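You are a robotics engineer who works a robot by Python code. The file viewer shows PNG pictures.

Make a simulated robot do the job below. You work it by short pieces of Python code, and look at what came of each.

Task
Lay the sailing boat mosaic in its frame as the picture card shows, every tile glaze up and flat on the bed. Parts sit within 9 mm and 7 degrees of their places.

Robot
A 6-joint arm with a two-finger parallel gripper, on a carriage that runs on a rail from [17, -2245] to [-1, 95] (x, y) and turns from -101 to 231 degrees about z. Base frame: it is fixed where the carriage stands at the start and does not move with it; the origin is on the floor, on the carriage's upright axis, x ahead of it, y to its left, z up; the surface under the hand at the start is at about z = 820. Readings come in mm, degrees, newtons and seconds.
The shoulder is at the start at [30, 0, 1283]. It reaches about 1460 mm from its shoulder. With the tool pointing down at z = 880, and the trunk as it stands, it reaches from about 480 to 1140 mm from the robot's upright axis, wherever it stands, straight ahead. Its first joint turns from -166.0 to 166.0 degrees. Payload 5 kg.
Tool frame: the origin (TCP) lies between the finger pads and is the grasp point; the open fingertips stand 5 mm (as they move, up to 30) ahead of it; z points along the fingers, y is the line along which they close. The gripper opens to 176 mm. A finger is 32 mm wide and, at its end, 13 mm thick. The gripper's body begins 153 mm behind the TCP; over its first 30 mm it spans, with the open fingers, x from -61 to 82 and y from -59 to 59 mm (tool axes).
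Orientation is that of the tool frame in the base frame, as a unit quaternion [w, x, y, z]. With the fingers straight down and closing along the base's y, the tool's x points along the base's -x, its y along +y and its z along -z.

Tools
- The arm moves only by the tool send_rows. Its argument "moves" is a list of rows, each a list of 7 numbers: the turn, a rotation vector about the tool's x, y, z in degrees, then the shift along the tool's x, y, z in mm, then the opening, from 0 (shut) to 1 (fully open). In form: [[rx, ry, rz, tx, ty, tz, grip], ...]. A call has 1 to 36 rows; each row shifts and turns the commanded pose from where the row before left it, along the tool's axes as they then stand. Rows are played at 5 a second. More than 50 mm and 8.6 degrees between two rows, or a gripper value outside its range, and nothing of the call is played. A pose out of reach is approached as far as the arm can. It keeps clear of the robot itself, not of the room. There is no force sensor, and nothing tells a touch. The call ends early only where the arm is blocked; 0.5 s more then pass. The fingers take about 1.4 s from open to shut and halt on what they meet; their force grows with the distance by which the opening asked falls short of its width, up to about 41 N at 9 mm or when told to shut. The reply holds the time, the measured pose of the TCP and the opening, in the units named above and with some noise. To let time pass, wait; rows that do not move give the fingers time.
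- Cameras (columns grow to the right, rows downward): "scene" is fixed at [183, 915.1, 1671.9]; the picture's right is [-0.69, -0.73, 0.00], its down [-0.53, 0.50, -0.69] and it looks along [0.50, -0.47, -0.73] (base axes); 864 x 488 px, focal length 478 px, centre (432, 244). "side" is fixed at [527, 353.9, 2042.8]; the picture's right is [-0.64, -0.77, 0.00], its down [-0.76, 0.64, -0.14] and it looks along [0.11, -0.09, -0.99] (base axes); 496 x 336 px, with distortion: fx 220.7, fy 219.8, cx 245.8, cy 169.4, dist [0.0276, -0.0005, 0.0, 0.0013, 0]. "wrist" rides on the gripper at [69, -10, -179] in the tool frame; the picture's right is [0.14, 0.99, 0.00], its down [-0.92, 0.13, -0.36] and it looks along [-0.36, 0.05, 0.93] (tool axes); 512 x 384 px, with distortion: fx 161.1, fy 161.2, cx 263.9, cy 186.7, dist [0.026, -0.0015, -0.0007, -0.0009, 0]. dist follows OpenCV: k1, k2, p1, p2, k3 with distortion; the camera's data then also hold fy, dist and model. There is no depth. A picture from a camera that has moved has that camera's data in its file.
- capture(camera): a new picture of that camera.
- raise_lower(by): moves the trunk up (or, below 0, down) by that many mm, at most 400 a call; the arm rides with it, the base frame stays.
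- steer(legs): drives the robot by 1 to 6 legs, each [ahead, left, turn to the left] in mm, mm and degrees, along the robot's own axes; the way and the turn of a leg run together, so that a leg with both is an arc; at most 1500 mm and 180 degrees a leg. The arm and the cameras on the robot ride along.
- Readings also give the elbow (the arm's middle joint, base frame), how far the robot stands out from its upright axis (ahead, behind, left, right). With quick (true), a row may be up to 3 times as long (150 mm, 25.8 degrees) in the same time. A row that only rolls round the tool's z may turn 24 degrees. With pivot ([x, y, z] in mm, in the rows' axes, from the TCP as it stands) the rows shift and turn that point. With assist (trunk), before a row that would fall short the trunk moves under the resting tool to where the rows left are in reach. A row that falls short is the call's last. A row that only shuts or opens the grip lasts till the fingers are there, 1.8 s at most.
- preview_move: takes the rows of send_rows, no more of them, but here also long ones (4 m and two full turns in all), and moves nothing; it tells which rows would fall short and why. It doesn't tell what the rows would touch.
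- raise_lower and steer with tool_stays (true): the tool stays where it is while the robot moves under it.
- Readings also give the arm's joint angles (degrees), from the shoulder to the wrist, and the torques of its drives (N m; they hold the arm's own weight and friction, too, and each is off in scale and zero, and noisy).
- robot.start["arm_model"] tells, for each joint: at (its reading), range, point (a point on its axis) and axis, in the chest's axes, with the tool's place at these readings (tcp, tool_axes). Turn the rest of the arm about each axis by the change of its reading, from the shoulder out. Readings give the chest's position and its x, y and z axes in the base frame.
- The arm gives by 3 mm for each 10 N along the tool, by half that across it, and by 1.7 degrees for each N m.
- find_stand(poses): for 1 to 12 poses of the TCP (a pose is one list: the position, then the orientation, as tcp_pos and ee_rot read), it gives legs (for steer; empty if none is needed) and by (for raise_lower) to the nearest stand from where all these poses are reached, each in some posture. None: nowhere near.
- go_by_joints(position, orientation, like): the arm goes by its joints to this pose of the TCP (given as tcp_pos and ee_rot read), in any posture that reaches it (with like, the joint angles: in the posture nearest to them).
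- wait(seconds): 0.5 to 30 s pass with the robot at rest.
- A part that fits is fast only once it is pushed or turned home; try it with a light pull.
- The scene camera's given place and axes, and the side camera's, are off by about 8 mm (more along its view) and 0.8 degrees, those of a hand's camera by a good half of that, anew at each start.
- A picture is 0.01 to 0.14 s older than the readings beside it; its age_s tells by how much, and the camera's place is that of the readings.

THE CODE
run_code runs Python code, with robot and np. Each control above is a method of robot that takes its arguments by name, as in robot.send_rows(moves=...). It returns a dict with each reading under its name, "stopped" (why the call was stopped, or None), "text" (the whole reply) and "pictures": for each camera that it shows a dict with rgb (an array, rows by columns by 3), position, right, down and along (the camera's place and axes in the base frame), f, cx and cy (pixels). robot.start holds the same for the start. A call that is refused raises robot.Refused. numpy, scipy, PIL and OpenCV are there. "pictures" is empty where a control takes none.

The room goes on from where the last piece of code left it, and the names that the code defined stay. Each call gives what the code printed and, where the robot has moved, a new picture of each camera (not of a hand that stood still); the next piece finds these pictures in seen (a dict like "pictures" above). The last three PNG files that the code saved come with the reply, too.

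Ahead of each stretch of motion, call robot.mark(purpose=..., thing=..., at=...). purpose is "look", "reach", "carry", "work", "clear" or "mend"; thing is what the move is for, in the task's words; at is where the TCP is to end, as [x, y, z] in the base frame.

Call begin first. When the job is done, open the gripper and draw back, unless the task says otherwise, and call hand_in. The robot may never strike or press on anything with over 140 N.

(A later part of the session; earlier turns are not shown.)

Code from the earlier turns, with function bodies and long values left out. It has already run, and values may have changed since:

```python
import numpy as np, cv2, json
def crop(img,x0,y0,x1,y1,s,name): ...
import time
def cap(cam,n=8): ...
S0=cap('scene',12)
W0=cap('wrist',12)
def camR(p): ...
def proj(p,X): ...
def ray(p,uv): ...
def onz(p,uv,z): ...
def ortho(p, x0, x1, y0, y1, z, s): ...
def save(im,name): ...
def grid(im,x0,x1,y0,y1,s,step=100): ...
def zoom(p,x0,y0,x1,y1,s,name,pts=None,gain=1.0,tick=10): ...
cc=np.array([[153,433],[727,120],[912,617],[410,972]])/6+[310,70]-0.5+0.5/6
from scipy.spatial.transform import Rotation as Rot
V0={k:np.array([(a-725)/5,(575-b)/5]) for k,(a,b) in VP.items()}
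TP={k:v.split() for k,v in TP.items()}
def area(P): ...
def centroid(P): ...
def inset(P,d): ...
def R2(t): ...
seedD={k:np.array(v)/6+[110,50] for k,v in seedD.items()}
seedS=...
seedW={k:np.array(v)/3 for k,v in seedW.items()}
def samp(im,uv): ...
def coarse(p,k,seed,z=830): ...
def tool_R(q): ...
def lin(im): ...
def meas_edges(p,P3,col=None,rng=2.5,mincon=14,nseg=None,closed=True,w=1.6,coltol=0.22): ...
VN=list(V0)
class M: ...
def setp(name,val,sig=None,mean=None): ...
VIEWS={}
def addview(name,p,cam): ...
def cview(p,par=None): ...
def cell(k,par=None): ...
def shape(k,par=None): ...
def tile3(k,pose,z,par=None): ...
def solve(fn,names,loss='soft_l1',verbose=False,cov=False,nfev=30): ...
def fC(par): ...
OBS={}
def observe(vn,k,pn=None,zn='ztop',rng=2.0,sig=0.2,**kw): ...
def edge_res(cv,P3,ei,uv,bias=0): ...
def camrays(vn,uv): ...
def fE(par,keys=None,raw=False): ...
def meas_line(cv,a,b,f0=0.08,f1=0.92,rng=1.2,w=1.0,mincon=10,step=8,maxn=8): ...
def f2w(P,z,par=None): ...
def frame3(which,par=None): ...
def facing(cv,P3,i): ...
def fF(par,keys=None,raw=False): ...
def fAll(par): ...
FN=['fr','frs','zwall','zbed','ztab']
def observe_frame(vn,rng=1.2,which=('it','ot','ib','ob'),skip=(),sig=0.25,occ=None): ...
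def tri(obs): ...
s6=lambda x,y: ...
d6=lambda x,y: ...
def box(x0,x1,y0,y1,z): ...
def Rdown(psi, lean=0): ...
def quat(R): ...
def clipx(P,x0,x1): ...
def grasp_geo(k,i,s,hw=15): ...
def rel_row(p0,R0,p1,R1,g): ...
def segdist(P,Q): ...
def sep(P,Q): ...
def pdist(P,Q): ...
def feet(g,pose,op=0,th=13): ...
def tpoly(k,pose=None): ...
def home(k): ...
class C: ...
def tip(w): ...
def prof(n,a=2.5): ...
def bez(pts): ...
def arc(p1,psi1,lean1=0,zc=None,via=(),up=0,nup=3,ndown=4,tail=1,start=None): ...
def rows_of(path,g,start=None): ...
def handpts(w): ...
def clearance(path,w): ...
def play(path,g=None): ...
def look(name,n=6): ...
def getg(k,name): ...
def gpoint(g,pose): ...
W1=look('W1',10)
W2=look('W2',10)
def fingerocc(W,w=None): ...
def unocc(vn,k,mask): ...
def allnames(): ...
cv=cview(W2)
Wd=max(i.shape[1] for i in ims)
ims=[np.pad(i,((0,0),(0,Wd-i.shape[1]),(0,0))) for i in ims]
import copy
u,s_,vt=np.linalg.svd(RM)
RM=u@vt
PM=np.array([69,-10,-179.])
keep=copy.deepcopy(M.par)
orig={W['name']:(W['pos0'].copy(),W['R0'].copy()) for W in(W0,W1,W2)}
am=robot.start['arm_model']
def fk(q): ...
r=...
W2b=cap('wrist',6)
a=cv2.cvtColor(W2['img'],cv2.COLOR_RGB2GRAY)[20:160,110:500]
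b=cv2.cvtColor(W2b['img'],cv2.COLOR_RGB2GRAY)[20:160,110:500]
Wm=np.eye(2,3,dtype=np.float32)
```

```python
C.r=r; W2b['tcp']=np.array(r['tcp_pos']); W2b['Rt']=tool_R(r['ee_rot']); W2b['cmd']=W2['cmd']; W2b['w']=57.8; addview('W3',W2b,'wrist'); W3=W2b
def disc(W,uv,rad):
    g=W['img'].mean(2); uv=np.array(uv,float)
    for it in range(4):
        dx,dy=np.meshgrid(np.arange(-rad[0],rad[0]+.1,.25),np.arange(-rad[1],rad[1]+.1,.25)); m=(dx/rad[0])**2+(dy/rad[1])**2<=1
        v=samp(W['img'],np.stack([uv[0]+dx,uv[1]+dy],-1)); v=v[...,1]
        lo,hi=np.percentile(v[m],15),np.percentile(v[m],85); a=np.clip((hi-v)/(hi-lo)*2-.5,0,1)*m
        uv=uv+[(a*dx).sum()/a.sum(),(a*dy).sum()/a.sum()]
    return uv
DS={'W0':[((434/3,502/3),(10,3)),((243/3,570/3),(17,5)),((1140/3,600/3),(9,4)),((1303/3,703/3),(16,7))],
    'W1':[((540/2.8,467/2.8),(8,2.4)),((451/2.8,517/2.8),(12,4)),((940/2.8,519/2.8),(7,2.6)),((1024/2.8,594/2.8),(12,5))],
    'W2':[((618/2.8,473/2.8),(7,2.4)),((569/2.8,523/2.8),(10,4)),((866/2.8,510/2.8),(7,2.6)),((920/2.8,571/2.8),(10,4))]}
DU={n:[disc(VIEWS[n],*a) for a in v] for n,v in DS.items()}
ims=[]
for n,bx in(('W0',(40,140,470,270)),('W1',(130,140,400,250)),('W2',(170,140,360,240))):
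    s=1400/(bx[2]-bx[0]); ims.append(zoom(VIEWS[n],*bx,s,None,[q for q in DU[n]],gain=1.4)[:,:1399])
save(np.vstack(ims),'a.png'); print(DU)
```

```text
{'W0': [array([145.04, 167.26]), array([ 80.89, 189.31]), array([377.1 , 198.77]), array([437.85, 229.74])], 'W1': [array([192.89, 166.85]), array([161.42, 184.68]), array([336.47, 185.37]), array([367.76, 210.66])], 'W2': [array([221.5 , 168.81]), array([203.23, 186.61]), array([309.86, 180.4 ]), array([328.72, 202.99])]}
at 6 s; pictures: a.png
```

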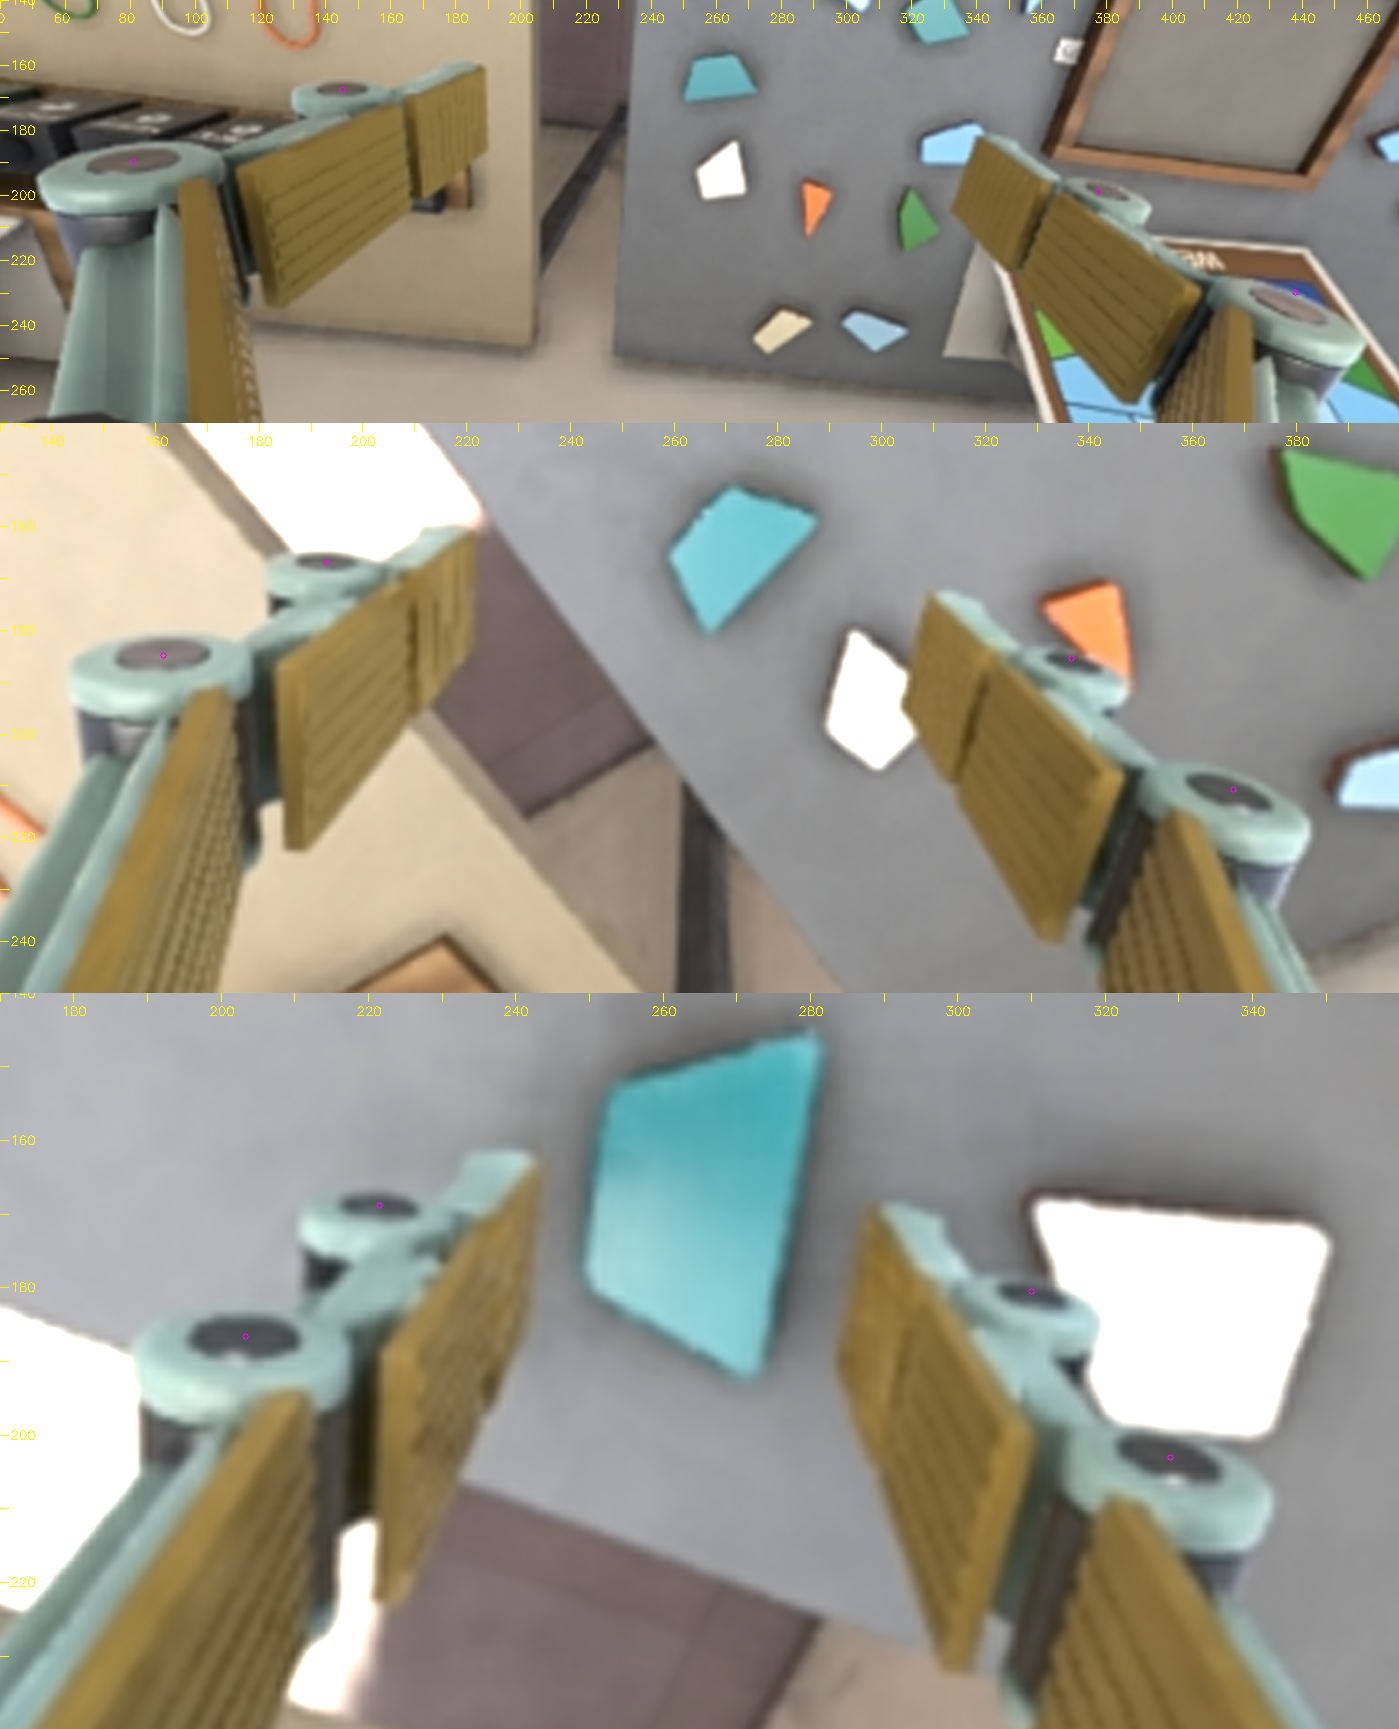

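```python
DU['W0'][3]=np.array([435.5,233.5]); DU['W0'][2]=np.array([378.5,199.8])
def toolcam(par=None,W=None):
    par=par or M.par; c=par['h']; W=W or W0
    q={k:W[k] for k in('f','fy','cx','cy','dist','img')}
    q['position']=PM+c[:3]; q['R']=Rot.from_rotvec(np.radians(c[3:])).as_matrix().T@RM; return q
setp('h',np.r_[M.par['c_wrist'][:3]@RM,M.par['c_wrist'][3:]],[3,3,3,.12,.15,.25])
setp('tips',[5,24.6,29.9],[0.3,5,5]); setp('hw',15.5,0.7); setp('dk',[20,14,42,20,14,85],10); setp('wo',0,0.3)
PO={}
def padlines(n,par=None):
    par=par or M.par; w=VIEWS[n]['w']+par['wo'][0]; t=par['tips'][['W0','W1','W2'].index(n)]; hw=par['hw'][0]; L={}
    for sg in(-1,1):
        y=sg*w/2
        L[sg,'tip']=np.array([[-hw,y,t],[hw,y,t]]); L[sg,'far']=np.array([[-hw,y,t-70],[-hw,y,t]])
    return L
def fH(par):
    cv=toolcam(par); out=[]
    for (n,key),uv in PO.items():
        out.append(edge_res(cv,padlines(n,par)[key],np.zeros(len(uv),int),camrays(n,uv))/0.2)
    d=par['dk']
    for j,n in enumerate(DU):
        w=VIEWS[n]['w']; t=par['tips'][j]
        X=[[d[0],-w/2-d[1],t-d[2]],[d[3],-w/2-d[4],t-d[5]],[d[0],w/2+d[1],t-d[2]],[d[3],w/2+d[4],t-d[5]]]
        out.append(((proj(cv,X)-np.array(DU[n]))/0.5).ravel())
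    return np.concatenate(out)
for rng in(2.5,1.5,1.0):
    for n in DU:
        cv=toolcam(W=VIEWS[n])
        for key,L in padlines(n).items():
            o=meas_line(cv,L[0],L[1],0.15,0.85,rng=rng,step=5,mincon=18)
            if o: PO[n,key]=np.array([a[0] for a in o])
    r=solve(fH,['h','tips','hw','dk','wo']); print(r.std(),len(r))
for n in['h','tips','hw','dk','wo']: print(n,M.par[n],M.sd[n])
print('from the scene fit',M.par['c_wrist'][:3]@RM)
ims=[]
for n,bx in(('W0',(100,150,420,270)),('W1',(170,150,360,250)),('W2',(200,150,330,240))):
    s=1400/(bx[2]-bx[0]); cv=toolcam(); ims.append(zoom(VIEWS[n],*bx,s*0.8,None,[proj(cv,L) for L in padlines(n).values()]+[q for (m,k),v in PO.items() if m==n for q in v],gain=1.4)[:,:1119])
save(np.vstack(ims),'a.png')
```

```text
2.13568390042545 64
2.0806699220743092 65
1.3324009537181871 60
h [-2.33  1.25  2.54 -0.4  -0.36 -0.22] [0.75 0.41 0.47 0.11 0.11 0.05]
tips [ 5.01 24.63 30.33] [0.3  0.48 0.7 ]
hw [15.5] [0.68]
dk [16.02 18.35 43.25 16.38 19.23 94.73] [0.83 0.65 1.2  0.77 0.55 0.57]
wo [0.51] [0.23]
from the scene fit [-3.07  1.39  3.91]
at 6 s; pictures: a.png
```

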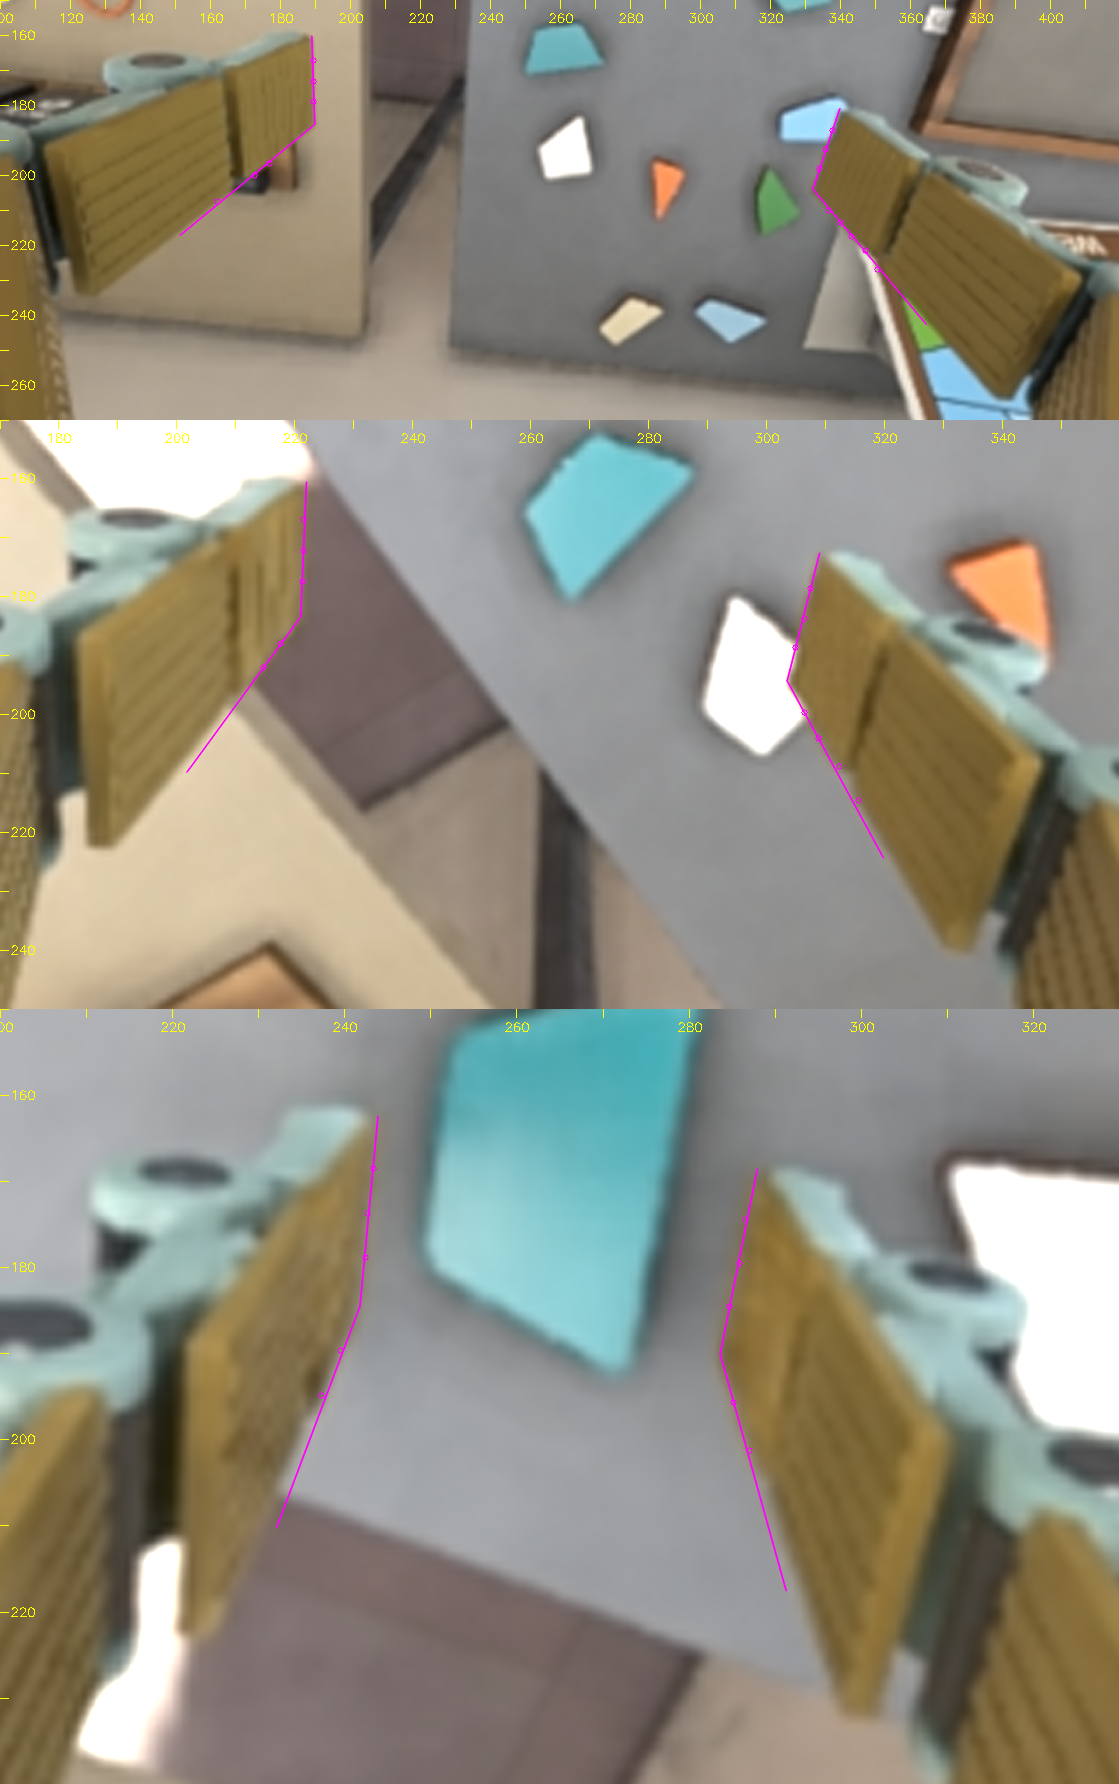

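```python
def tip(w): return 30.1-(92-np.sqrt(92**2-(w/2-25)**2))
HC=M.par['h'].copy(); HC[:3]=[-2.6,1.3,2.7]
M.pri['c_wrist']=(np.r_[HC[:3]@RM.T,HC[3:]],np.array([.4,.6,.5,.2,.2,.1]))
def solve(fn,names,loss=True,nfev=30,extra=None):
    sz=[len(M.par[n]) for n in names]; x0=np.concatenate([M.par[n] for n in names]); ix=np.cumsum([0]+sz)
    def unpack(x):
        par=dict(M.par)
        for i,n in enumerate(names): par[n]=x[ix[i]:ix[i+1]]
        return par
    def pr(par): return np.concatenate([(par[n]-M.pri[n][0])/M.pri[n][1] for n in names if n in M.pri]+[np.zeros(0)]+([extra(par)] if extra else []))
    x=x0.copy(); I=np.eye(len(x)); J=None
    for it in range(nfev):
        par=unpack(x); r=fn(par); q=pr(par)
        if J is None or it%4==0:
            J=np.zeros((len(r),len(x))); K=np.zeros((len(q),len(x)))
            for i in range(len(x)):
                p2=unpack(x+1e-5*I[i]); J[:,i]=(fn(p2)-r)/1e-5; K[:,i]=(pr(p2)-q)/1e-5
        w=1/(1+r*r/4) if loss else np.ones(len(r))
        A=J.T@(J*w[:,None])+K.T@K+1e-6*I; dx=-np.linalg.solve(A,J.T@(w*r)+K.T@q); x=x+dx
        if dx@A@dx<0.01: break
    par=unpack(x)
    for n in names: M.par[n]=par[n].copy()
    sd=np.sqrt(np.diag(np.linalg.inv(A))); M.sd={n:sd[ix[i]:ix[i+1]] for i,n in enumerate(names)}
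    return fn(M.par)
COL=[('F','E','G'),('E','D','J'),('K','D','J'),('L','D','R'),('N','M','O'),('O','L','Q'),('G','H','J'),('R','J','S')]+[(a,'X','Y') for a in('V','W','U','Z1','Z2','Z3')]
def colin(par):
    o=[]
    for a,b,c in COL:
        A,B,Cc=[V0[v]+par['v_'+v] for v in(a,b,c)]; e=(Cc-B)/np.linalg.norm(Cc-B); o.append((e[0]*(A-B)[1]-e[1]*(A-B)[0])/0.05)
    return np.array(o)
for p in VIEWS.values(): p.setdefault('raw',p['img'].copy())
def setgamma(gm):
    for p in VIEWS.values(): p['img']=255*(np.maximum(p['raw'],0)/255)**gm
setp('n_W3',np.zeros(6),[.7,.7,.7,.1,.1,.1])
keep=copy.deepcopy(M.par)
for gm in(2.2,1.6,1.0):
    setgamma(gm); M.par=copy.deepcopy(keep)
    for it in range(2):
        for vn,sd in(('S0',seedS),('D0',seedD),('W0',seedW)):
            for k in sd: observe(vn,k,rng=1.2)
            observe_frame(vn,1.0)
        for W in(W1,W2,W3):
            mk=fingerocc(W)
            for k in TP:
                if M.par['t_'+k][1]<200: observe(W['name'],k,rng=1.5); unocc(W['name'],k,mk)
        observe_frame('W1',1.0)
        r=solve(fAll,allnames(),nfev=4,extra=colin)
    rr=fE(M.par,raw=True)
    print('gamma',gm,len(r),'rms px',{c:round(float(np.sqrt(np.mean(np.concatenate([a for a,(vn,k) in zip(rr,OBS) if vn[0]==c])**2))),3) for c in'SDW'},{n:M.par[n].round(3).tolist() for n in('inset','b_scene','b_side','b_wrist','ztop','zwall','zbed','ztab')},M.par['scale']*[240,180],M.par['frs'])
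    print({k:round(float(np.mean(np.concatenate([a for a,(vn,k2) in zip(rr,OBS) if k2==k and vn[0]=='S']))),2) for k in seedS})
    print({k:round(float(np.mean(np.concatenate([a for a,(vn,k2) in zip(rr,OBS) if k2==k and vn[0]=='W']))),2) for k in seedW})
```

```text
gamma 2.2 876 rms px {'S': 0.202, 'D': 0.189, 'W': 0.145} {'inset': [0.746], 'b_scene': [0.081], 'b_side': [-0.154], 'b_wrist': [-0.035], 'ztop': [832.035], 'zwall': [842.153], 'zbed': [829.409], 'ztab': [818.573]} [238.87 177.93] [242.07 181.48  15.3   14.5   14.93  27.07]
{'yellow': 0.09, 'skytri': 0.01, 'skyslim': 0.0, 'skyL': 0.03, 'red': -0.11, 'orange': -0.01, 'white': 0.07, 'skypar': 0.14, 'cream': 0.05, 'skyR': 0.1, 'skypent': 0.05, 'lgreen': -0.07, 'dgreen': 0.01, 'brown': -0.14, 'black': -0.07, 'navyL': -0.38, 'tealM': -0.0, 'navyM': -0.33, 'tealR': 0.07}
{'yellow': 0.1, 'skyTL': 0.06, 'skytri': -0.03, 'skyslim': -0.02, 'orange': 0.05, 'white': 0.02, 'skypar': 0.07, 'cream': 0.1, 'skyR': 0.06, 'dgreen': -0.09, 'brown': -0.14, 'tealM': -0.07, 'tealR': -0.12}
gamma 1.6 889 rms px {'S': 0.19, 'D': 0.2, 'W': 0.147} {'inset': [0.694], 'b_scene': [0.109], 'b_side': [-0.133], 'b_wrist': [0.018], 'ztop': [831.93], 'zwall': [841.983], 'zbed': [829.841], 'ztab': [818.97]} [238.93 177.79] [241.68 181.08  15.53  14.72  15.2   27.39]
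{'yellow': 0.1, 'skytri': 0.03, 'skyslim': 0.02, 'skyL': 0.03, 'red': -0.08, 'orange': 0.01, 'white': 0.08, 'skypar': 0.15, 'cream': 0.06, 'skyR': 0.1, 'skypent': 0.05, 'lgreen': -0.06, 'dgreen': 0.01, 'brown': -0.15, 'black': -0.05, 'navyL': -0.37, 'tealM': -0.01, 'navyM': -0.26, 'tealR': 0.05}
{'yellow': 0.13, 'skyTL': 0.07, 'skytri': -0.03, 'skyslim': -0.02, 'orange': 0.05, 'white': 0.02, 'skypar': 0.06, 'cream': 0.1, 'skyR': 0.09, 'dgreen': -0.09, 'brown': -0.13, 'tealM': -0.07, 'tealR': -0.13}
gamma 1.0 888 rms px {'S': 0.18, 'D': 0.211, 'W': 0.159} {'inset': [0.609], 'b_scene': [0.151], 'b_side': [-0.115], 'b_wrist': [0.076], 'ztop': [831.74], 'zwall': [841.72], 'zbed': [830.299], 'ztab': [819.252]} [238.58 177.41] [241.4  180.89  15.72  14.98  15.48  27.47]
{'yellow': 0.1, 'skytri': 0.03, 'skyslim': 0.03, 'skyL': 0.03, 'red': -0.08, 'orange': 0.03, 'white': 0.09, 'skypar': 0.17, 'cream': 0.06, 'skyR': 0.09, 'skypent': 0.04, 'lgreen': -0.08, 'dgreen': -0.03, 'brown': -0.16, 'black': -0.12, 'navyL': -0.25, 'tealM': -0.04, 'navyM': -0.17, 'tealR': 0.02}
{'yellow': 0.16, 'skyTL': 0.09, 'skytri': -0.02, 'skyslim': -0.02, 'orange': 0.05, 'white': 0.02, 'skypar': 0.06, 'cream': 0.1, 'skyR': 0.13, 'dgreen': -0.08, 'brown': -0.1, 'tealM': -0.09, 'tealR': -0.14}
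at 6 s; pictures: none, as the robot has not moved
```

```python
RMT=Rot.from_rotvec(np.radians(HC[3:])).as_matrix().T@RM; PMT=PM+HC[:3]
def truepose(vn):
    cv=cview(VIEWS[vn]); c=M.par['c_wrist']; RMt=Rot.from_rotvec(np.radians(c[3:])).as_matrix().T@RM
    R=cv['R'].T@RMt; p=cv['position']-R@PMT
    y=R[:,1]; return p,R,np.degrees(np.arctan2(y[1],y[0]))-90
def wrap(a): return (a+180)%360-180
def offs(vn):
    p,R,ps=truepose(vn); cp,cps,cl=VIEWS[vn]['cmd']; t=np.array([0,0,30.])
    return p+R@t-(cp+Rdown(cps,cl)@t),wrap(ps-cps),np.degrees(Rot.from_matrix(R@Rdown(ps,cl).T).as_rotvec())
for vn in('W0','W1','W2','W3'): print(vn,offs(vn),M.par['n_'+vn])
def regrasp(g):
    h=grasp_geo(g['k'],g['i'],g['s']); h.update({a:g[a] for a in g if a not in h}); return h
def down(p1,psi1,lean1=None,n=4,nl=2,settle=1):
    """lateral correction in the first nl rows, then straight down"""
    lean1=C.lean if lean1 is None else lean1
    hz=prof(n,1.6); hl=np.r_[prof(nl,1.0),np.ones(n-nl)]; p1=np.array(p1,float)
    path=[(np.r_[C.p[:2]+(p1[:2]-C.p[:2])*a,C.p[2]+(p1[2]-C.p[2])*b],C.psi+(psi1-C.psi)*a,C.lean+(lean1-C.lean)*a) for a,b in zip(hl,hz)]
    return path+[path[-1]]*settle
def grip(w): return play([(C.p.copy(),C.psi,C.lean)],w/176)
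k='tealM'; g=regrasp(getg(k,'Z1bZ2b')); tp=M.par['t_'+k]; print(g,tp)
dp,dps,_=offs('W3'); psi=C.psi+wrap(2*(tp[2]+g['an']-C.psi))/2
tgt=np.r_[gpoint(g,tp),M.par['ztop'][0]-5+tip(g['w'])]-dp
print(tgt,psi-dps)
robot.mark(purpose='reach',thing='teal water tile, middle left',at=tgt.round().tolist())
play(down(tgt,psi-dps)); G1=look('G1',8)
grip(g['w']-4); G2=look('G2',8); SG=cap('scene',6)
ims=[]
for W in(G1,G2):
    cv=cview(W); ims.append(zoom(W,225,140,305,215,9,None,[proj(cv,tile3(k,tp,M.par['ztop'][0]))],gain=1.3,tick=5))
save(np.hstack(ims),'a.png'); zoom(SG,550,115,610,175,14,'b.png',gain=1.5,tick=5)
```

```text
W0 (array([0.95, 0.05, 0.92]), np.float64(-0.0014120158110699776), array([ 0.06, -0.04, -0.  ])) [ 0.34 -0.11  0.26  0.03  0.03  0.05]
W1 (array([ 1.72, -1.08,  0.08]), np.float64(0.054593871456745546), array([-0.12,  0.01,  0.  ])) [-0.02 -0.31 -0.31 -0.04  0.05 -0.07]
W2 (array([ 3.84, -0.52,  0.12]), np.float64(0.044694599628712695), array([ 0.13,  0.25, -0.  ])) [-0.06 -0.1  -0.08  0.03 -0.06  0.02]
W3 (array([ 3.55, -0.52,  0.49]), np.float64(0.1427582130605458), array([ 0.1 ,  0.16, -0.  ])) [ 0.25  0.75  0.36 -0.01 -0.06 -0.03]
{'k': 'tealM', 'i': 1, 's': np.float64(0.0), 'an': np.float64(-1.0047059040650235e-06), 'w': np.float64(39.747191132876736), 'cen': array([0.  , 1.42]), 'marg': np.float64(15.0), 'wedge': 0, 'par': np.True_, 'xc': np.float64(0.0), 'ab': (np.float64(-15.0), np.float64(15.0)), 'full': np.float64(39.748339325228216), 'off': np.float64(0.0), 'q': np.float64(9.0), 'ov': ['brown'], 'rim': True, 'room': np.float64(36.45072139272455)} [ 713.03 -207.53  104.97]
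[ 708.11 -207.38  856.2 ] -75.17047634269085
t 7.7 cmd [ 708.11 -207.38  856.2 ] psi -75.2 err [ 0.99 -1.52 -1.7 ] rot [0.   0.   0.12] grip 57.8 (asked 58.0) tq [-1.1, -79.56, -1.14, -6.75, -0.52, 0.24, 0.41]
t 8.4 cmd [ 708.11 -207.38  856.2 ] psi -75.2 err [ 0.99 -1.42 -1.7 ] rot [0.   0.   0.12] grip 41.0 (asked 35.7) tq [-1.24, -78.7, 1.03, -6.19, -0.13, 0.32, 0.34]
at 8 s; pictures: scene, wrist, side, a.png, b.png
```

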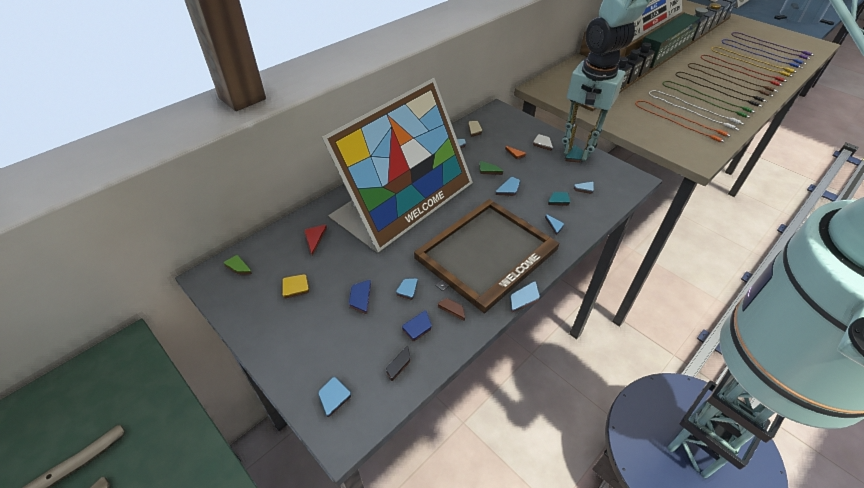

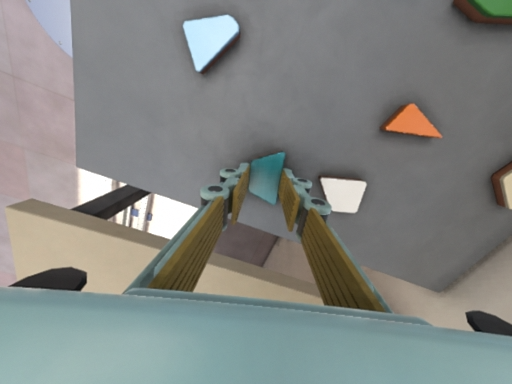

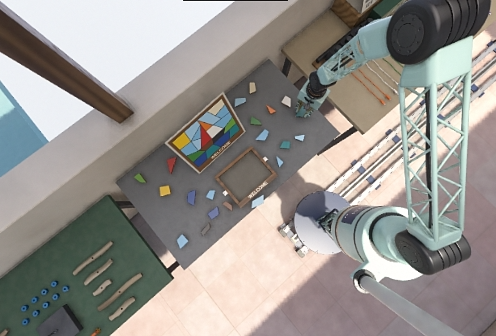

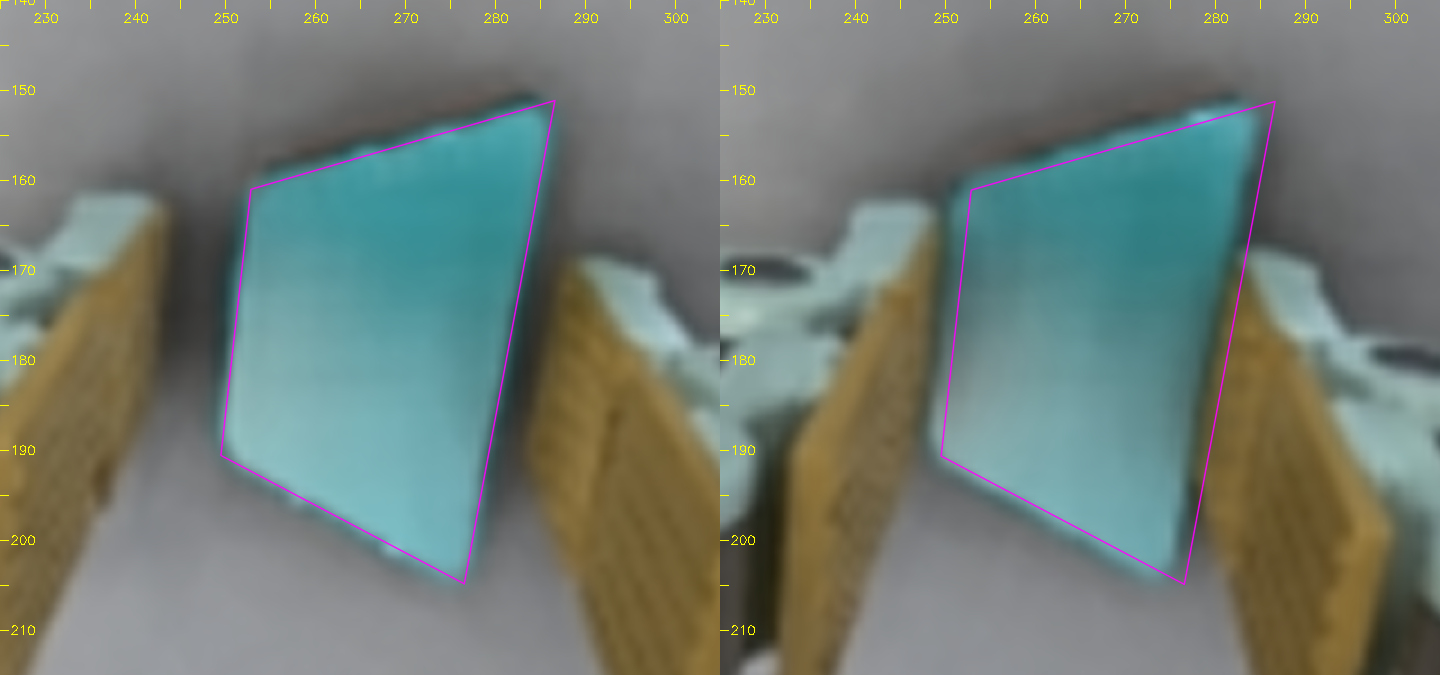

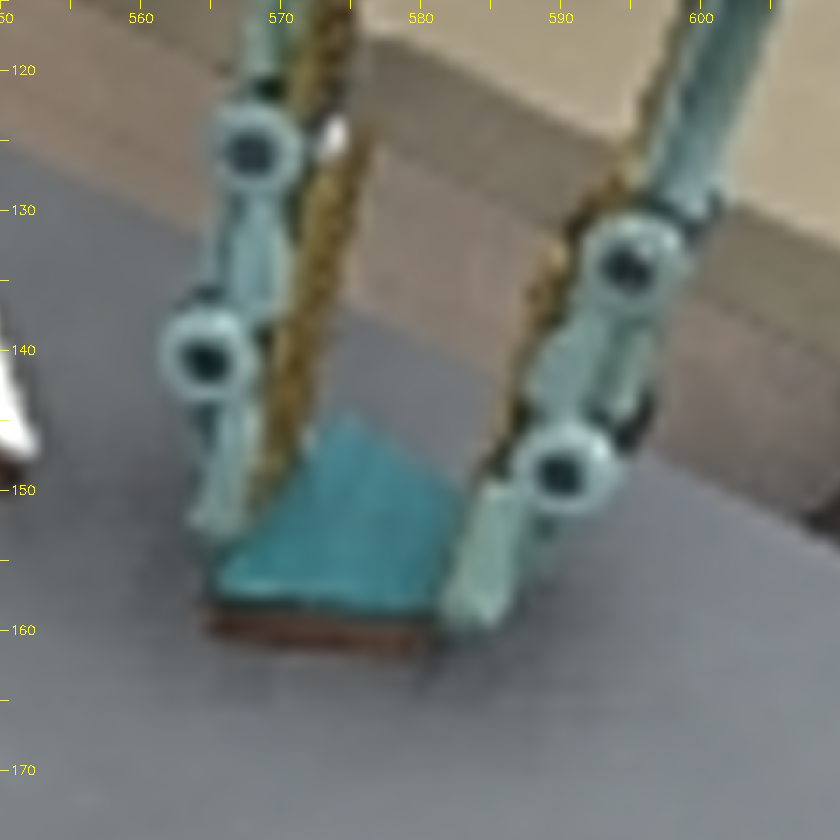

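```python
# render-and-compare fit of the card in the scene picture
x0c,y0c,x1c,y1c=322,80,472,246; img=S0['raw'][y0c:y1c,x0c:x1c]; SSP=4
uu,vv=np.meshgrid(x0c+(np.arange((x1c-x0c)*SSP)+.5)/SSP-.5,y0c+(np.arange((y1c-y0c)*SSP)+.5)/SSP-.5)
freeV=[(v,j) for v in VN for j in(0,1) if abs(abs(V0[v][j])-(120,90)[j])>1e-6]
KS=list(TP)
def card_layers(x):
    Hh=cv2.getPerspectiveTransform(np.float32(cc+x[:8].reshape(4,2)).astype(np.float32),np.float32([[-120,90],[120,90],[120,-90],[-120,-90]]))
    d=Hh[2,0]*uu+Hh[2,1]*vv+Hh[2,2]; U=((Hh[0,0]*uu+Hh[0,1]*vv+Hh[0,2])/d).astype(np.float32); V=((Hh[1,0]*uu+Hh[1,1]*vv+Hh[1,2])/d).astype(np.float32)
    Vv={v:V0[v].copy() for v in VN}
    for (v,j),dv in zip(freeV,x[13:]): Vv[v][j]+=dv
    def cov(P,ins):
        e=np.roll(P,-1,0)-P; n=np.stack([-e[:,1],e[:,0]],1)/np.linalg.norm(e,axis=1)[:,None]
        s=np.min([np.float32(a[0])*U+np.float32(a[1])*V-np.float32(a@p) for a,p in zip(n,P)],0)
        return np.clip((s-ins)/0.6+.5,0,1)
    L=[cov(np.array([Vv[a] for a in TP[k]]),x[8]) for k in KS]
    box_=cov(np.array([[-120,90],[-120,-90],[120,-90],[120,90.]]),-x[9]); L+= [box_-np.sum(L,0),1-box_]
    out=[]
    for l in L:
        l=cv2.resize(l.astype(np.float32),(x1c-x0c,y1c-y0c),interpolation=cv2.INTER_AREA)
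        a=cv2.GaussianBlur(l,(7,7),abs(x[10])); out.append(a+x[11]*(a-cv2.GaussianBlur(a,(11,11),1.2)))
    msk=cv2.resize(((abs(U)<126)&(V<96)&(V>-94)).astype(np.float32),(x1c-x0c,y1c-y0c),interpolation=cv2.INTER_AREA)>0.99
    return np.stack(out,-1),msk,Vv
xc=np.r_[np.zeros(8),0.6,0.6,0.5,0.5,1.0,np.zeros(len(freeV))]
_,msk,_=card_layers(xc); lum=np.array([.299,.587,.114])
def fcard(x):
    L,_,Vv=card_layers(x); A=L[msk].astype(float); Y=(255*(img[msk]/255)**x[12])
    c=np.linalg.solve(A.T@A,A.T@Y); r=(A@c-Y)/(x[12]*(np.maximum(img[msk],30)/255)**(x[12]-1)); rl=r@lum
    col_=[]
    for a,b,c_ in COL:
        e=(Vv[c_]-Vv[b])/np.linalg.norm(Vv[c_]-Vv[b]); col_.append((e[0]*(Vv[a]-Vv[b])[1]-e[1]*(Vv[a]-Vv[b])[0])*200)
    return np.r_[rl,0.2*(r-rl[:,None]).ravel(),col_,x[13:]*3,(x[12]-1)*1e4]
t=time.time()
for it in range(4):
    r=fcard(xc); J=np.stack([(fcard(xc+0.03*np.eye(len(xc))[i])-r)/0.03 for i in range(len(xc))],1)
    dx=-np.linalg.solve(J.T@J+1e-2*np.eye(len(xc)),J.T@r); xc=xc+dx; print(it,r[:msk.sum()].std(),abs(dx).max(),time.time()-t)
    if time.time()-t>40: break
print(xc[:13]); L,_,VC=card_layers(xc)
print({v:VC[v].round(1).tolist() for v in VN})
print({v:((V0[v]+M.par['v_'+v])).round(1).tolist() for v in VN})
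```

```text
0 7.136611257433972 1.4663693616196074 8.802515983581543
1 3.7931923144696937 0.5987249920091922 18.652292728424072
2 3.195672611338026 0.25690121969268365 30.176169395446777
3 3.178982455609924 0.07495497410709527 43.423243284225464
[-0.37 -0.48 -0.07 -0.52 -0.03 -0.16 -0.12 -0.11  0.57  0.37  0.42  0.41  1.  ]
{'TL': [-120.0, 90.0], 'TR': [120.0, 90.0], 'BR': [120.0, -90.0], 'BL': [-120.0, -90.0], 'A': [-62.1, 90.0], 'B': [-68.0, 37.9], 'C': [-120.0, 41.9], 'D': [-0.1, 90.0], 'E': [-0.1, 65.9], 'F': [-31.9, 17.6], 'G': [-58.0, -22.0], 'H': [-72.1, -22.0], 'I': [-120.0, 0.2], 'J': [0.0, -22.2], 'K': [-0.1, 26.3], 'L': [36.6, 26.0], 'M': [47.9, 90.0], 'N': [65.0, 51.3], 'O': [78.1, 22.1], 'P': [120.0, 59.9], 'Q': [120.0, 18.0], 'R': [64.3, -22.2], 'S': [71.8, -22.2], 'T': [120.0, -9.8], 'U': [50.0, -47.9], 'V': [-7.3, -47.9], 'W': [-50.1, -47.9], 'X': [-120.0, -47.9], 'Y': [120.0, -48.0], 'Z1': [-52.0, -47.9], 'Z1b': [-69.7, -90.0], 'Z2': [-10.1, -47.9], 'Z2b': [8.2, -90.0], 'Z3': [80.9, -48.0], 'Z3b': [59.8, -90.0]}
{'TL': [-120.0, 90.0], 'TR': [120.0, 90.0], 'BR': [120.0, -90.0], 'BL': [-120.0, -90.0], 'A': [-62.2, 90.0], 'B': [-68.0, 37.9], 'C': [-120.0, 42.1], 'D': [0.1, 90.0], 'E': [-0.1, 65.4], 'F': [-31.7, 17.3], 'G': [-57.9, -22.7], 'H': [-72.3, -22.5], 'I': [-120.0, 0.0], 'J': [-0.6, -23.3], 'K': [-0.3, 26.0], 'L': [36.3, 26.1], 'M': [47.5, 90.0], 'N': [65.3, 50.8], 'O': [78.4, 21.9], 'P': [120.0, 59.6], 'Q': [120.0, 17.9], 'R': [64.0, -22.8], 'S': [71.2, -22.8], 'T': [120.0, -10.3], 'U': [51.5, -48.4], 'V': [-7.3, -48.4], 'W': [-50.6, -48.4], 'X': [-120.0, -48.4], 'Y': [120.0, -48.4], 'Z1': [-52.0, -48.4], 'Z1b': [-68.9, -90.0], 'Z2': [-10.2, -48.4], 'Z2b': [8.4, -90.0], 'Z3': [80.9, -48.5], 'Z3b': [61.2, -90.0]}
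at 8 s; pictures: none, as the robot has not moved
```

```python
VD=dict(TL=(-120,90),TR=(120,90),BR=(120,-90),BL=(-120,-90),A=(-62,90),B=(-68,38),C=(-120,42),D=(0,90),E=(0,66),F=(-31.9,17.6),G=(-58,-22),H=(-72,-22),I=(-120,0),J=(0,-22),K=(0,26.1),L=(36.5,26.1),M=(48,90),N=(65.05,51.35),O=(78,22.06),P=(120,60),Q=(120,18),R=(64,-22),S=(72,-22),T=(120,-10),U=(50,-48),V=(-7.2,-48),W=(-50,-48),X=(-120,-48),Y=(120,-48),Z1=(-52,-48),Z1b=(-69.8,-90),Z2=(-10,-48),Z2b=(8.1,-90),Z3=(81,-48),Z3b=(60,-90))
for v in VN: V0[v]=np.array(VD[v],float); M.par['v_'+v][:]=0
CELL={k:np.array([V0[a] for a in v]) for k,v in TP.items()}; CEN={k:centroid(v) for k,v in CELL.items()}
setp('scale',1.0,0.02); M.par['inset'][:]=1.1
OUT0={}
def shape(k,par=None):
    par=par or M.par
    if k not in OUT0: OUT0[k]=(CELL[k]-CEN[k],inset(CELL[k],1.0)-CELL[k])
    return OUT0[k][0]*par['scale'][0]+OUT0[k][1]*par['inset'][0]
def allnames(): return ['c_scene','c_side','c_wrist','ztop','inset','scale','b_scene','b_side','b_wrist']+['t_'+k for k in TP]+FN+['n_'+n for n in VIEWS if 'n_'+n in M.par]
for n in('G1','G2'): setp('n_'+n,np.zeros(6),[.7,.7,.7,.1,.1,.1])
for it in range(2):
    for W in(G1,G2):
        mk=fingerocc(W)
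        for k in TP:
            if M.par['t_'+k][1]<200 and not(W is G2 and k=='tealM'): observe(W['name'],k,rng=2 if it==0 else 1.2); unocc(W['name'],k,mk)
    r=solve(fAll,allnames(),nfev=8)
print(len(r),r.std())
for n in allnames():
    if n[:2] not in('t_','v_'): print(n,M.par[n].round(4).tolist() if n=='scale' else M.par[n],M.sd[n])
for vn in('W0','W1','W2','W3','G1','G2'): print(vn,offs(vn),'reading',VIEWS[vn]['tcp']-VIEWS[vn]['cmd'][0])
print('depth',M.par['ztop']-(truepose('G2')[0][2]-tip(41)))
rr=fE(M.par,raw=True)
print({k:round(float(np.mean(np.concatenate([a for a,(vn,k2) in zip(rr,OBS) if k2==k]))),2) for k in TP})
```

```text
998 0.8829366854381063
c_scene [ 5.76  0.16 -8.72 -0.36  0.92  0.31] [2.65 1.61 3.09 0.05 0.09 0.08]
c_side [-2.84  2.68 -7.06  0.08 -0.27  0.37] [3.67 3.96 2.68 0.18 0.16 0.11]
c_wrist [ 1.08  1.84  3.68 -0.41 -0.51 -0.25] [0.36 0.49 0.48 0.06 0.07 0.09]
ztop [832.24] [0.86]
inset [0.42] [0.06]
scale [0.9854] [0.]
b_scene [0.1] [0.02]
b_side [-0.13] [0.03]
b_wrist [0.05] [0.03]
fr [639.72 276.87 -89.62] [1.   1.23 0.13]
frs [241.16 180.75  15.69  14.96  15.46  27.45] [0.65 0.57 0.25 0.23 0.28 0.37]
zwall [842.21] [0.86]
zbed [830.81] [0.9]
ztab [819.76] [0.92]
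n_W0 [ 0.35 -0.01  0.24  0.05  0.02  0.04] [0.53 0.53 0.59 0.06 0.06 0.05]
n_W1 [ 0.16 -0.26 -0.41 -0.02  0.04 -0.08] [0.44 0.46 0.44 0.07 0.06 0.05]
n_W2 [-0.14 -0.05 -0.33  0.04 -0.06  0.06] [0.36 0.37 0.34 0.06 0.05 0.05]
n_W3 [ 0.13  0.78  0.1   0.   -0.06  0.01] [0.35 0.37 0.34 0.06 0.05 0.05]
n_G1 [ 0.07  0.08  0.33 -0.03 -0.   -0.05] [0.36 0.39 0.36 0.07 0.05 0.05]
n_G2 [-0.1  -0.19  0.4  -0.05  0.03 -0.02] [0.38 0.4  0.36 0.08 0.06 0.05]
W0 (array([ 1.05, -0.  ,  0.93]), np.float64(0.00094264670872235), array([ 0.04, -0.01, -0.  ])) reading [ 0.3  0.9 -0.2]
W1 (array([ 1.83, -1.01,  0.17]), np.float64(0.05872479465193692), array([-0.12,  0.03,  0.  ])) reading [-0.98 -2.12 -1.  ]
W2 (array([ 3.77, -0.55,  0.35]), np.float64(0.005289222026078733), array([ 0.15,  0.24, -0.  ])) reading [ 1.83 -0.24 -0.4 ]
W3 (array([ 3.45, -0.56,  0.72]), np.float64(0.10443574064998984), array([ 0.12,  0.14, -0.  ])) reading [ 1.43 -0.34 -0.1 ]
G1 (array([ 2.02, -1.72, -0.49]), np.float64(0.058679091199906), array([-0.14, -0.01,  0.  ])) reading [ 0.99 -1.52 -1.7 ]
G2 (array([ 1.84, -1.46, -0.6 ]), np.float64(0.04739189289381329), array([-0.17, -0.06, -0.  ])) reading [ 0.99 -1.42 -1.7 ]
depth [6.63]
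{'yellow': 0.13, 'skyTL': 0.14, 'skytri': -0.01, 'skyslim': 0.04, 'skyL': 0.05, 'red': -0.05, 'orange': 0.03, 'white': 0.09, 'skypar': 0.11, 'cream': 0.16, 'skyR': 0.05, 'skypent': 0.1, 'lgreen': -0.08, 'dgreen': -0.13, 'brown': -0.21, 'black': -0.31, 'navyL': -0.28, 'tealM': -0.18, 'navyM': -0.23, 'tealR': -0.21}
at 8 s; pictures: none, as the robot has not moved
```

```python
from scipy.optimize import linprog
from scipy.sparse import lil_matrix
class G: pass
G.sc=1.0; G.ins=0.55; G.W=241.2; G.H=180.8
def body(k): return inset(CELL[k]*G.sc,G.ins)-CEN[k]*G.sc
# shared boundary stretches: (a, b, normal from a to b, end points)
CON=[]
for ia,a in enumerate(KS):
    P=CELL[a]
    for i in range(len(P)):
        p,q=P[i],P[(i+1)%len(P)]; L=np.linalg.norm(q-p); e=(q-p)/L; n=np.array([e[1],-e[0]])
        if abs(abs(n[0])-1)<1e-6 and abs(p[0])==120 or abs(abs(n[1])-1)<1e-6 and abs(p[1])==90: CON.append((a,None,n,p,q)); continue
        for b in KS[ia+1:]:
            Q=CELL[b]
            for j in range(len(Q)):
                r_,s_=Q[j],Q[(j+1)%len(Q)]
                if abs(n@(r_-p))<.3 and abs(n@(s_-p))<.3:
                    t0,t1=max(0,min(e@(r_-p),e@(s_-p))),min(L,max(e@(r_-p),e@(s_-p)))
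                    if t1-t0>1: CON.append((a,b,n,p+t0*e,p+t1*e))
print(len(CON))
IX={k:i for i,k in enumerate(KS)}
def pack(order,placed={},gap=0.35,ret=False,slide=4.0,wmove=1.5):
    """deviations (du,dv,dth rad*30) of all tiles, entry offsets and entry clearances"""
    n=20; rk={k:i for i,k in enumerate(order)}; todo=[k for k in order if k not in placed]
    # vars: d(60) o(40) c1(20) c2(20) c3(20) |d|(60) |o|(40)
    nv=260; A=[];B=[]
    def row(): return np.zeros(nv)
    def mv(k,X,nn):
        r=row(); rr=X-CEN[k]; r[3*IX[k]:3*IX[k]+3]=[nn[0],nn[1],(-rr[1]*nn[0]+rr[0]*nn[1])/30]; return r
    for a,b,nn,p,q in CON:
        for X in(p,q):
            if b is None: g0=G.ins+(G.W/2-120*G.sc if abs(nn[0])>.5 else G.H/2-90*G.sc); r=mv(a,X,nn); late,sg=a,1
            else: g0=2*G.ins; r=mv(a,X,nn)-mv(b,X,nn); late,sg=(a,1) if rk[a]>rk[b] else (b,-1)
            if late in placed:
                x=row()
                for k in(a,b):
                    if k: x[3*IX[k]:3*IX[k]+3]=placed[k]
                A.append(r);B.append(max(g0,r@x)); continue
            A.append(r);B.append(g0-gap)
            r=r.copy(); i=IX[late]; r[60+2*i:62+2*i]=sg*nn; r[100+i]=r[120+i]=r[140+i]=1; A.append(r);B.append(g0)
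    ref=np.zeros(100)
    for k in placed: ref[3*IX[k]:3*IX[k]+3]=placed[k]
    for i in range(100):
        for sg in(1,-1): r=row(); r[i]=sg; r[160+i]=-1; A.append(r);B.append(sg*ref[i])
    c=row(); bd=[(-5,5),(-5,5),(-1.2,1.2)]*20+[(-slide,slide)]*40+[(-3,1.5)]*20+[(0,.7)]*20+[(0,.6)]*20+[(0,None)]*100
    for k in KS:
        i=IX[k]
        if k in placed: c[160+3*i:163+3*i]=wmove; bd[3*i:3*i+3]=[(None,None)]*3
        else: c[100+i]=-10;c[120+i]=-3;c[140+i]=-0.5; c[160+3*i:163+3*i]=[.02,.02,.25]
        c[220+2*i:222+2*i]=0.04
    res=linprog(c,A_ub=np.array(A),b_ub=np.array(B),bounds=bd,method='highs')
    if res.status: return (1e9,None) if ret else 1e9
    x=res.x
    if ret: return res.fun,{k:(x[3*IX[k]:3*IX[k]+3],x[60+2*IX[k]:62+2*IX[k]],x[100+IX[k]]+x[120+IX[k]]+x[140+IX[k]]) for k in KS}
    return res.fun
def okorder(o):
    r={k:i for i,k in enumerate(o)}
    return o[0]=='tealM' and r['lgreen']<r['skypent'] and r['lgreen']<r['tealR']
cands={'raster':'tealM navyL navyM lgreen tealR black brown dgreen skyL skyslim red white skypent skyR cream skypar orange skytri yellow skyTL',
'inward':'tealM navyL lgreen tealR navyM dgreen skyL yellow skyTL cream skyR skypent skypar black brown skyslim skytri red orange white',
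'inward2':'tealM navyL dgreen lgreen tealR navyM black brown skyL yellow skypent skyR cream skypar skyTL skytri skyslim orange red white'}
for n,o in cands.items():
    t=time.time(); f,s=pack(o.split(),ret=True); print(n,round(f,1),round(time.time()-t,3),{k:round(float(s[k][2]),1) for k in o.split()})
rng_=np.random.default_rng(0); best=min(((pack(o.split()),o.split()) for o in cands.values())); cur=best; t=time.time(); it=0
while time.time()-t<40:
    o=list(cur[1]); k=o.pop(rng_.integers(1,20)); o.insert(rng_.integers(1,20),k)
    if not okorder(o): continue
    f=pack(o); it+=1
    if f<cur[0]+0.3*rng_.exponential(): cur=(f,o)
    if f<best[0]: best=(f,o)
f,s=pack(best[1],ret=True); print(it,f)
for k in best[1]: print(k.ljust(8),s[k][0],s[k][1],round(s[k][2],2))
```

```text
54
raster -335.4 0.028 {'tealM': 2.8, 'navyL': 2.2, 'navyM': 2.8, 'lgreen': 2.8, 'tealR': 1.5, 'black': 2.8, 'brown': 2.8, 'dgreen': 1.8, 'skyL': 2.8, 'skyslim': 2.8, 'red': 2.8, 'white': 2.8, 'skypent': 2.8, 'skyR': 2.8, 'cream': 2.2, 'skypar': 1.6, 'orange': 2.2, 'skytri': 2.8, 'yellow': 2.2, 'skyTL': 1.7}
inward -331.7 0.012 {'tealM': 2.8, 'navyL': 2.2, 'lgreen': 2.8, 'tealR': 2.1, 'navyM': 2.0, 'dgreen': 2.8, 'skyL': 2.8, 'yellow': 2.2, 'skyTL': 2.8, 'cream': 2.8, 'skyR': 2.8, 'skypent': 2.2, 'skypar': 1.2, 'black': 1.5, 'brown': 2.8, 'skyslim': 2.8, 'skytri': 2.2, 'red': 2.5, 'orange': 2.8, 'white': 1.7}
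inward2 -334.5 0.012 {'tealM': 2.8, 'navyL': 2.4, 'dgreen': 2.8, 'lgreen': 2.8, 'tealR': 1.5, 'navyM': 1.5, 'black': 2.8, 'brown': 2.8, 'skyL': 2.8, 'yellow': 2.2, 'skypent': 2.8, 'skyR': 2.8, 'cream': 2.2, 'skypar': 1.5, 'skyTL': 2.8, 'skytri': 2.8, 'skyslim': 2.2, 'orange': 2.8, 'red': 2.5, 'white': 1.8}
4358 -341.0092859148204
tealM    [ 0.09 -0.6  -0.  ] [-0.    2.45] 2.8
lgreen   [ 0.8   2.35 -0.  ] [-2.45 -0.  ] 2.8
yellow   [-0.8  0.6 -0. ] [ 2.45 -2.45] 2.8
navyL    [ 1.05  0.47 -0.  ] [-0.  4.] 2.2
cream    [ 0.8  0.6 -0. ] [-2.45 -2.45] 2.8
skyR     [ 0.76  0.69 -0.  ] [-2.41 -2.2 ] 2.8
tealR    [ 0.8 -0.6 -0. ] [-1.85  1.85] 2.2
skyTL    [-1.55  0.6  -0.  ] [ 2.18 -2.45] 2.8
navyM    [ 0.5 -0.6 -0. ] [-0.    1.85] 2.2
black    [-1.35 -1.35 -0.  ] [-1.14  2.45] 2.8
skypar   [ 1.62  0.6  -0.  ] [-1.6  -2.45] 2.8
dgreen   [-0.8  -0.28 -0.  ] [2.45 2.45] 2.8
brown    [-0.87 -1.35 -0.  ] [-0.71  4.  ] 2.39
skypent  [-4.72  1.97 -0.  ] [-4.   -1.17] 1.9
white    [-1.53 -2.1  -0.  ] [-4.    2.32] 2.67
skyL     [-0.8 -0.  -0. ] [ 4.   -0.85] 2.24
orange   [ 0.15 -0.25 -0.  ] [-0. -0.] 2.8
red      [-0.78 -2.1  -0.  ] [-2.45  2.45] 2.8
skytri   [ 1.49  2.37 -0.  ] [-4. -4.] 2.8
skyslim  [ 0.42  1.71 -0.  ] [-0. -0.] 2.2
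at 8 s; pictures: none, as the robot has not moved
```

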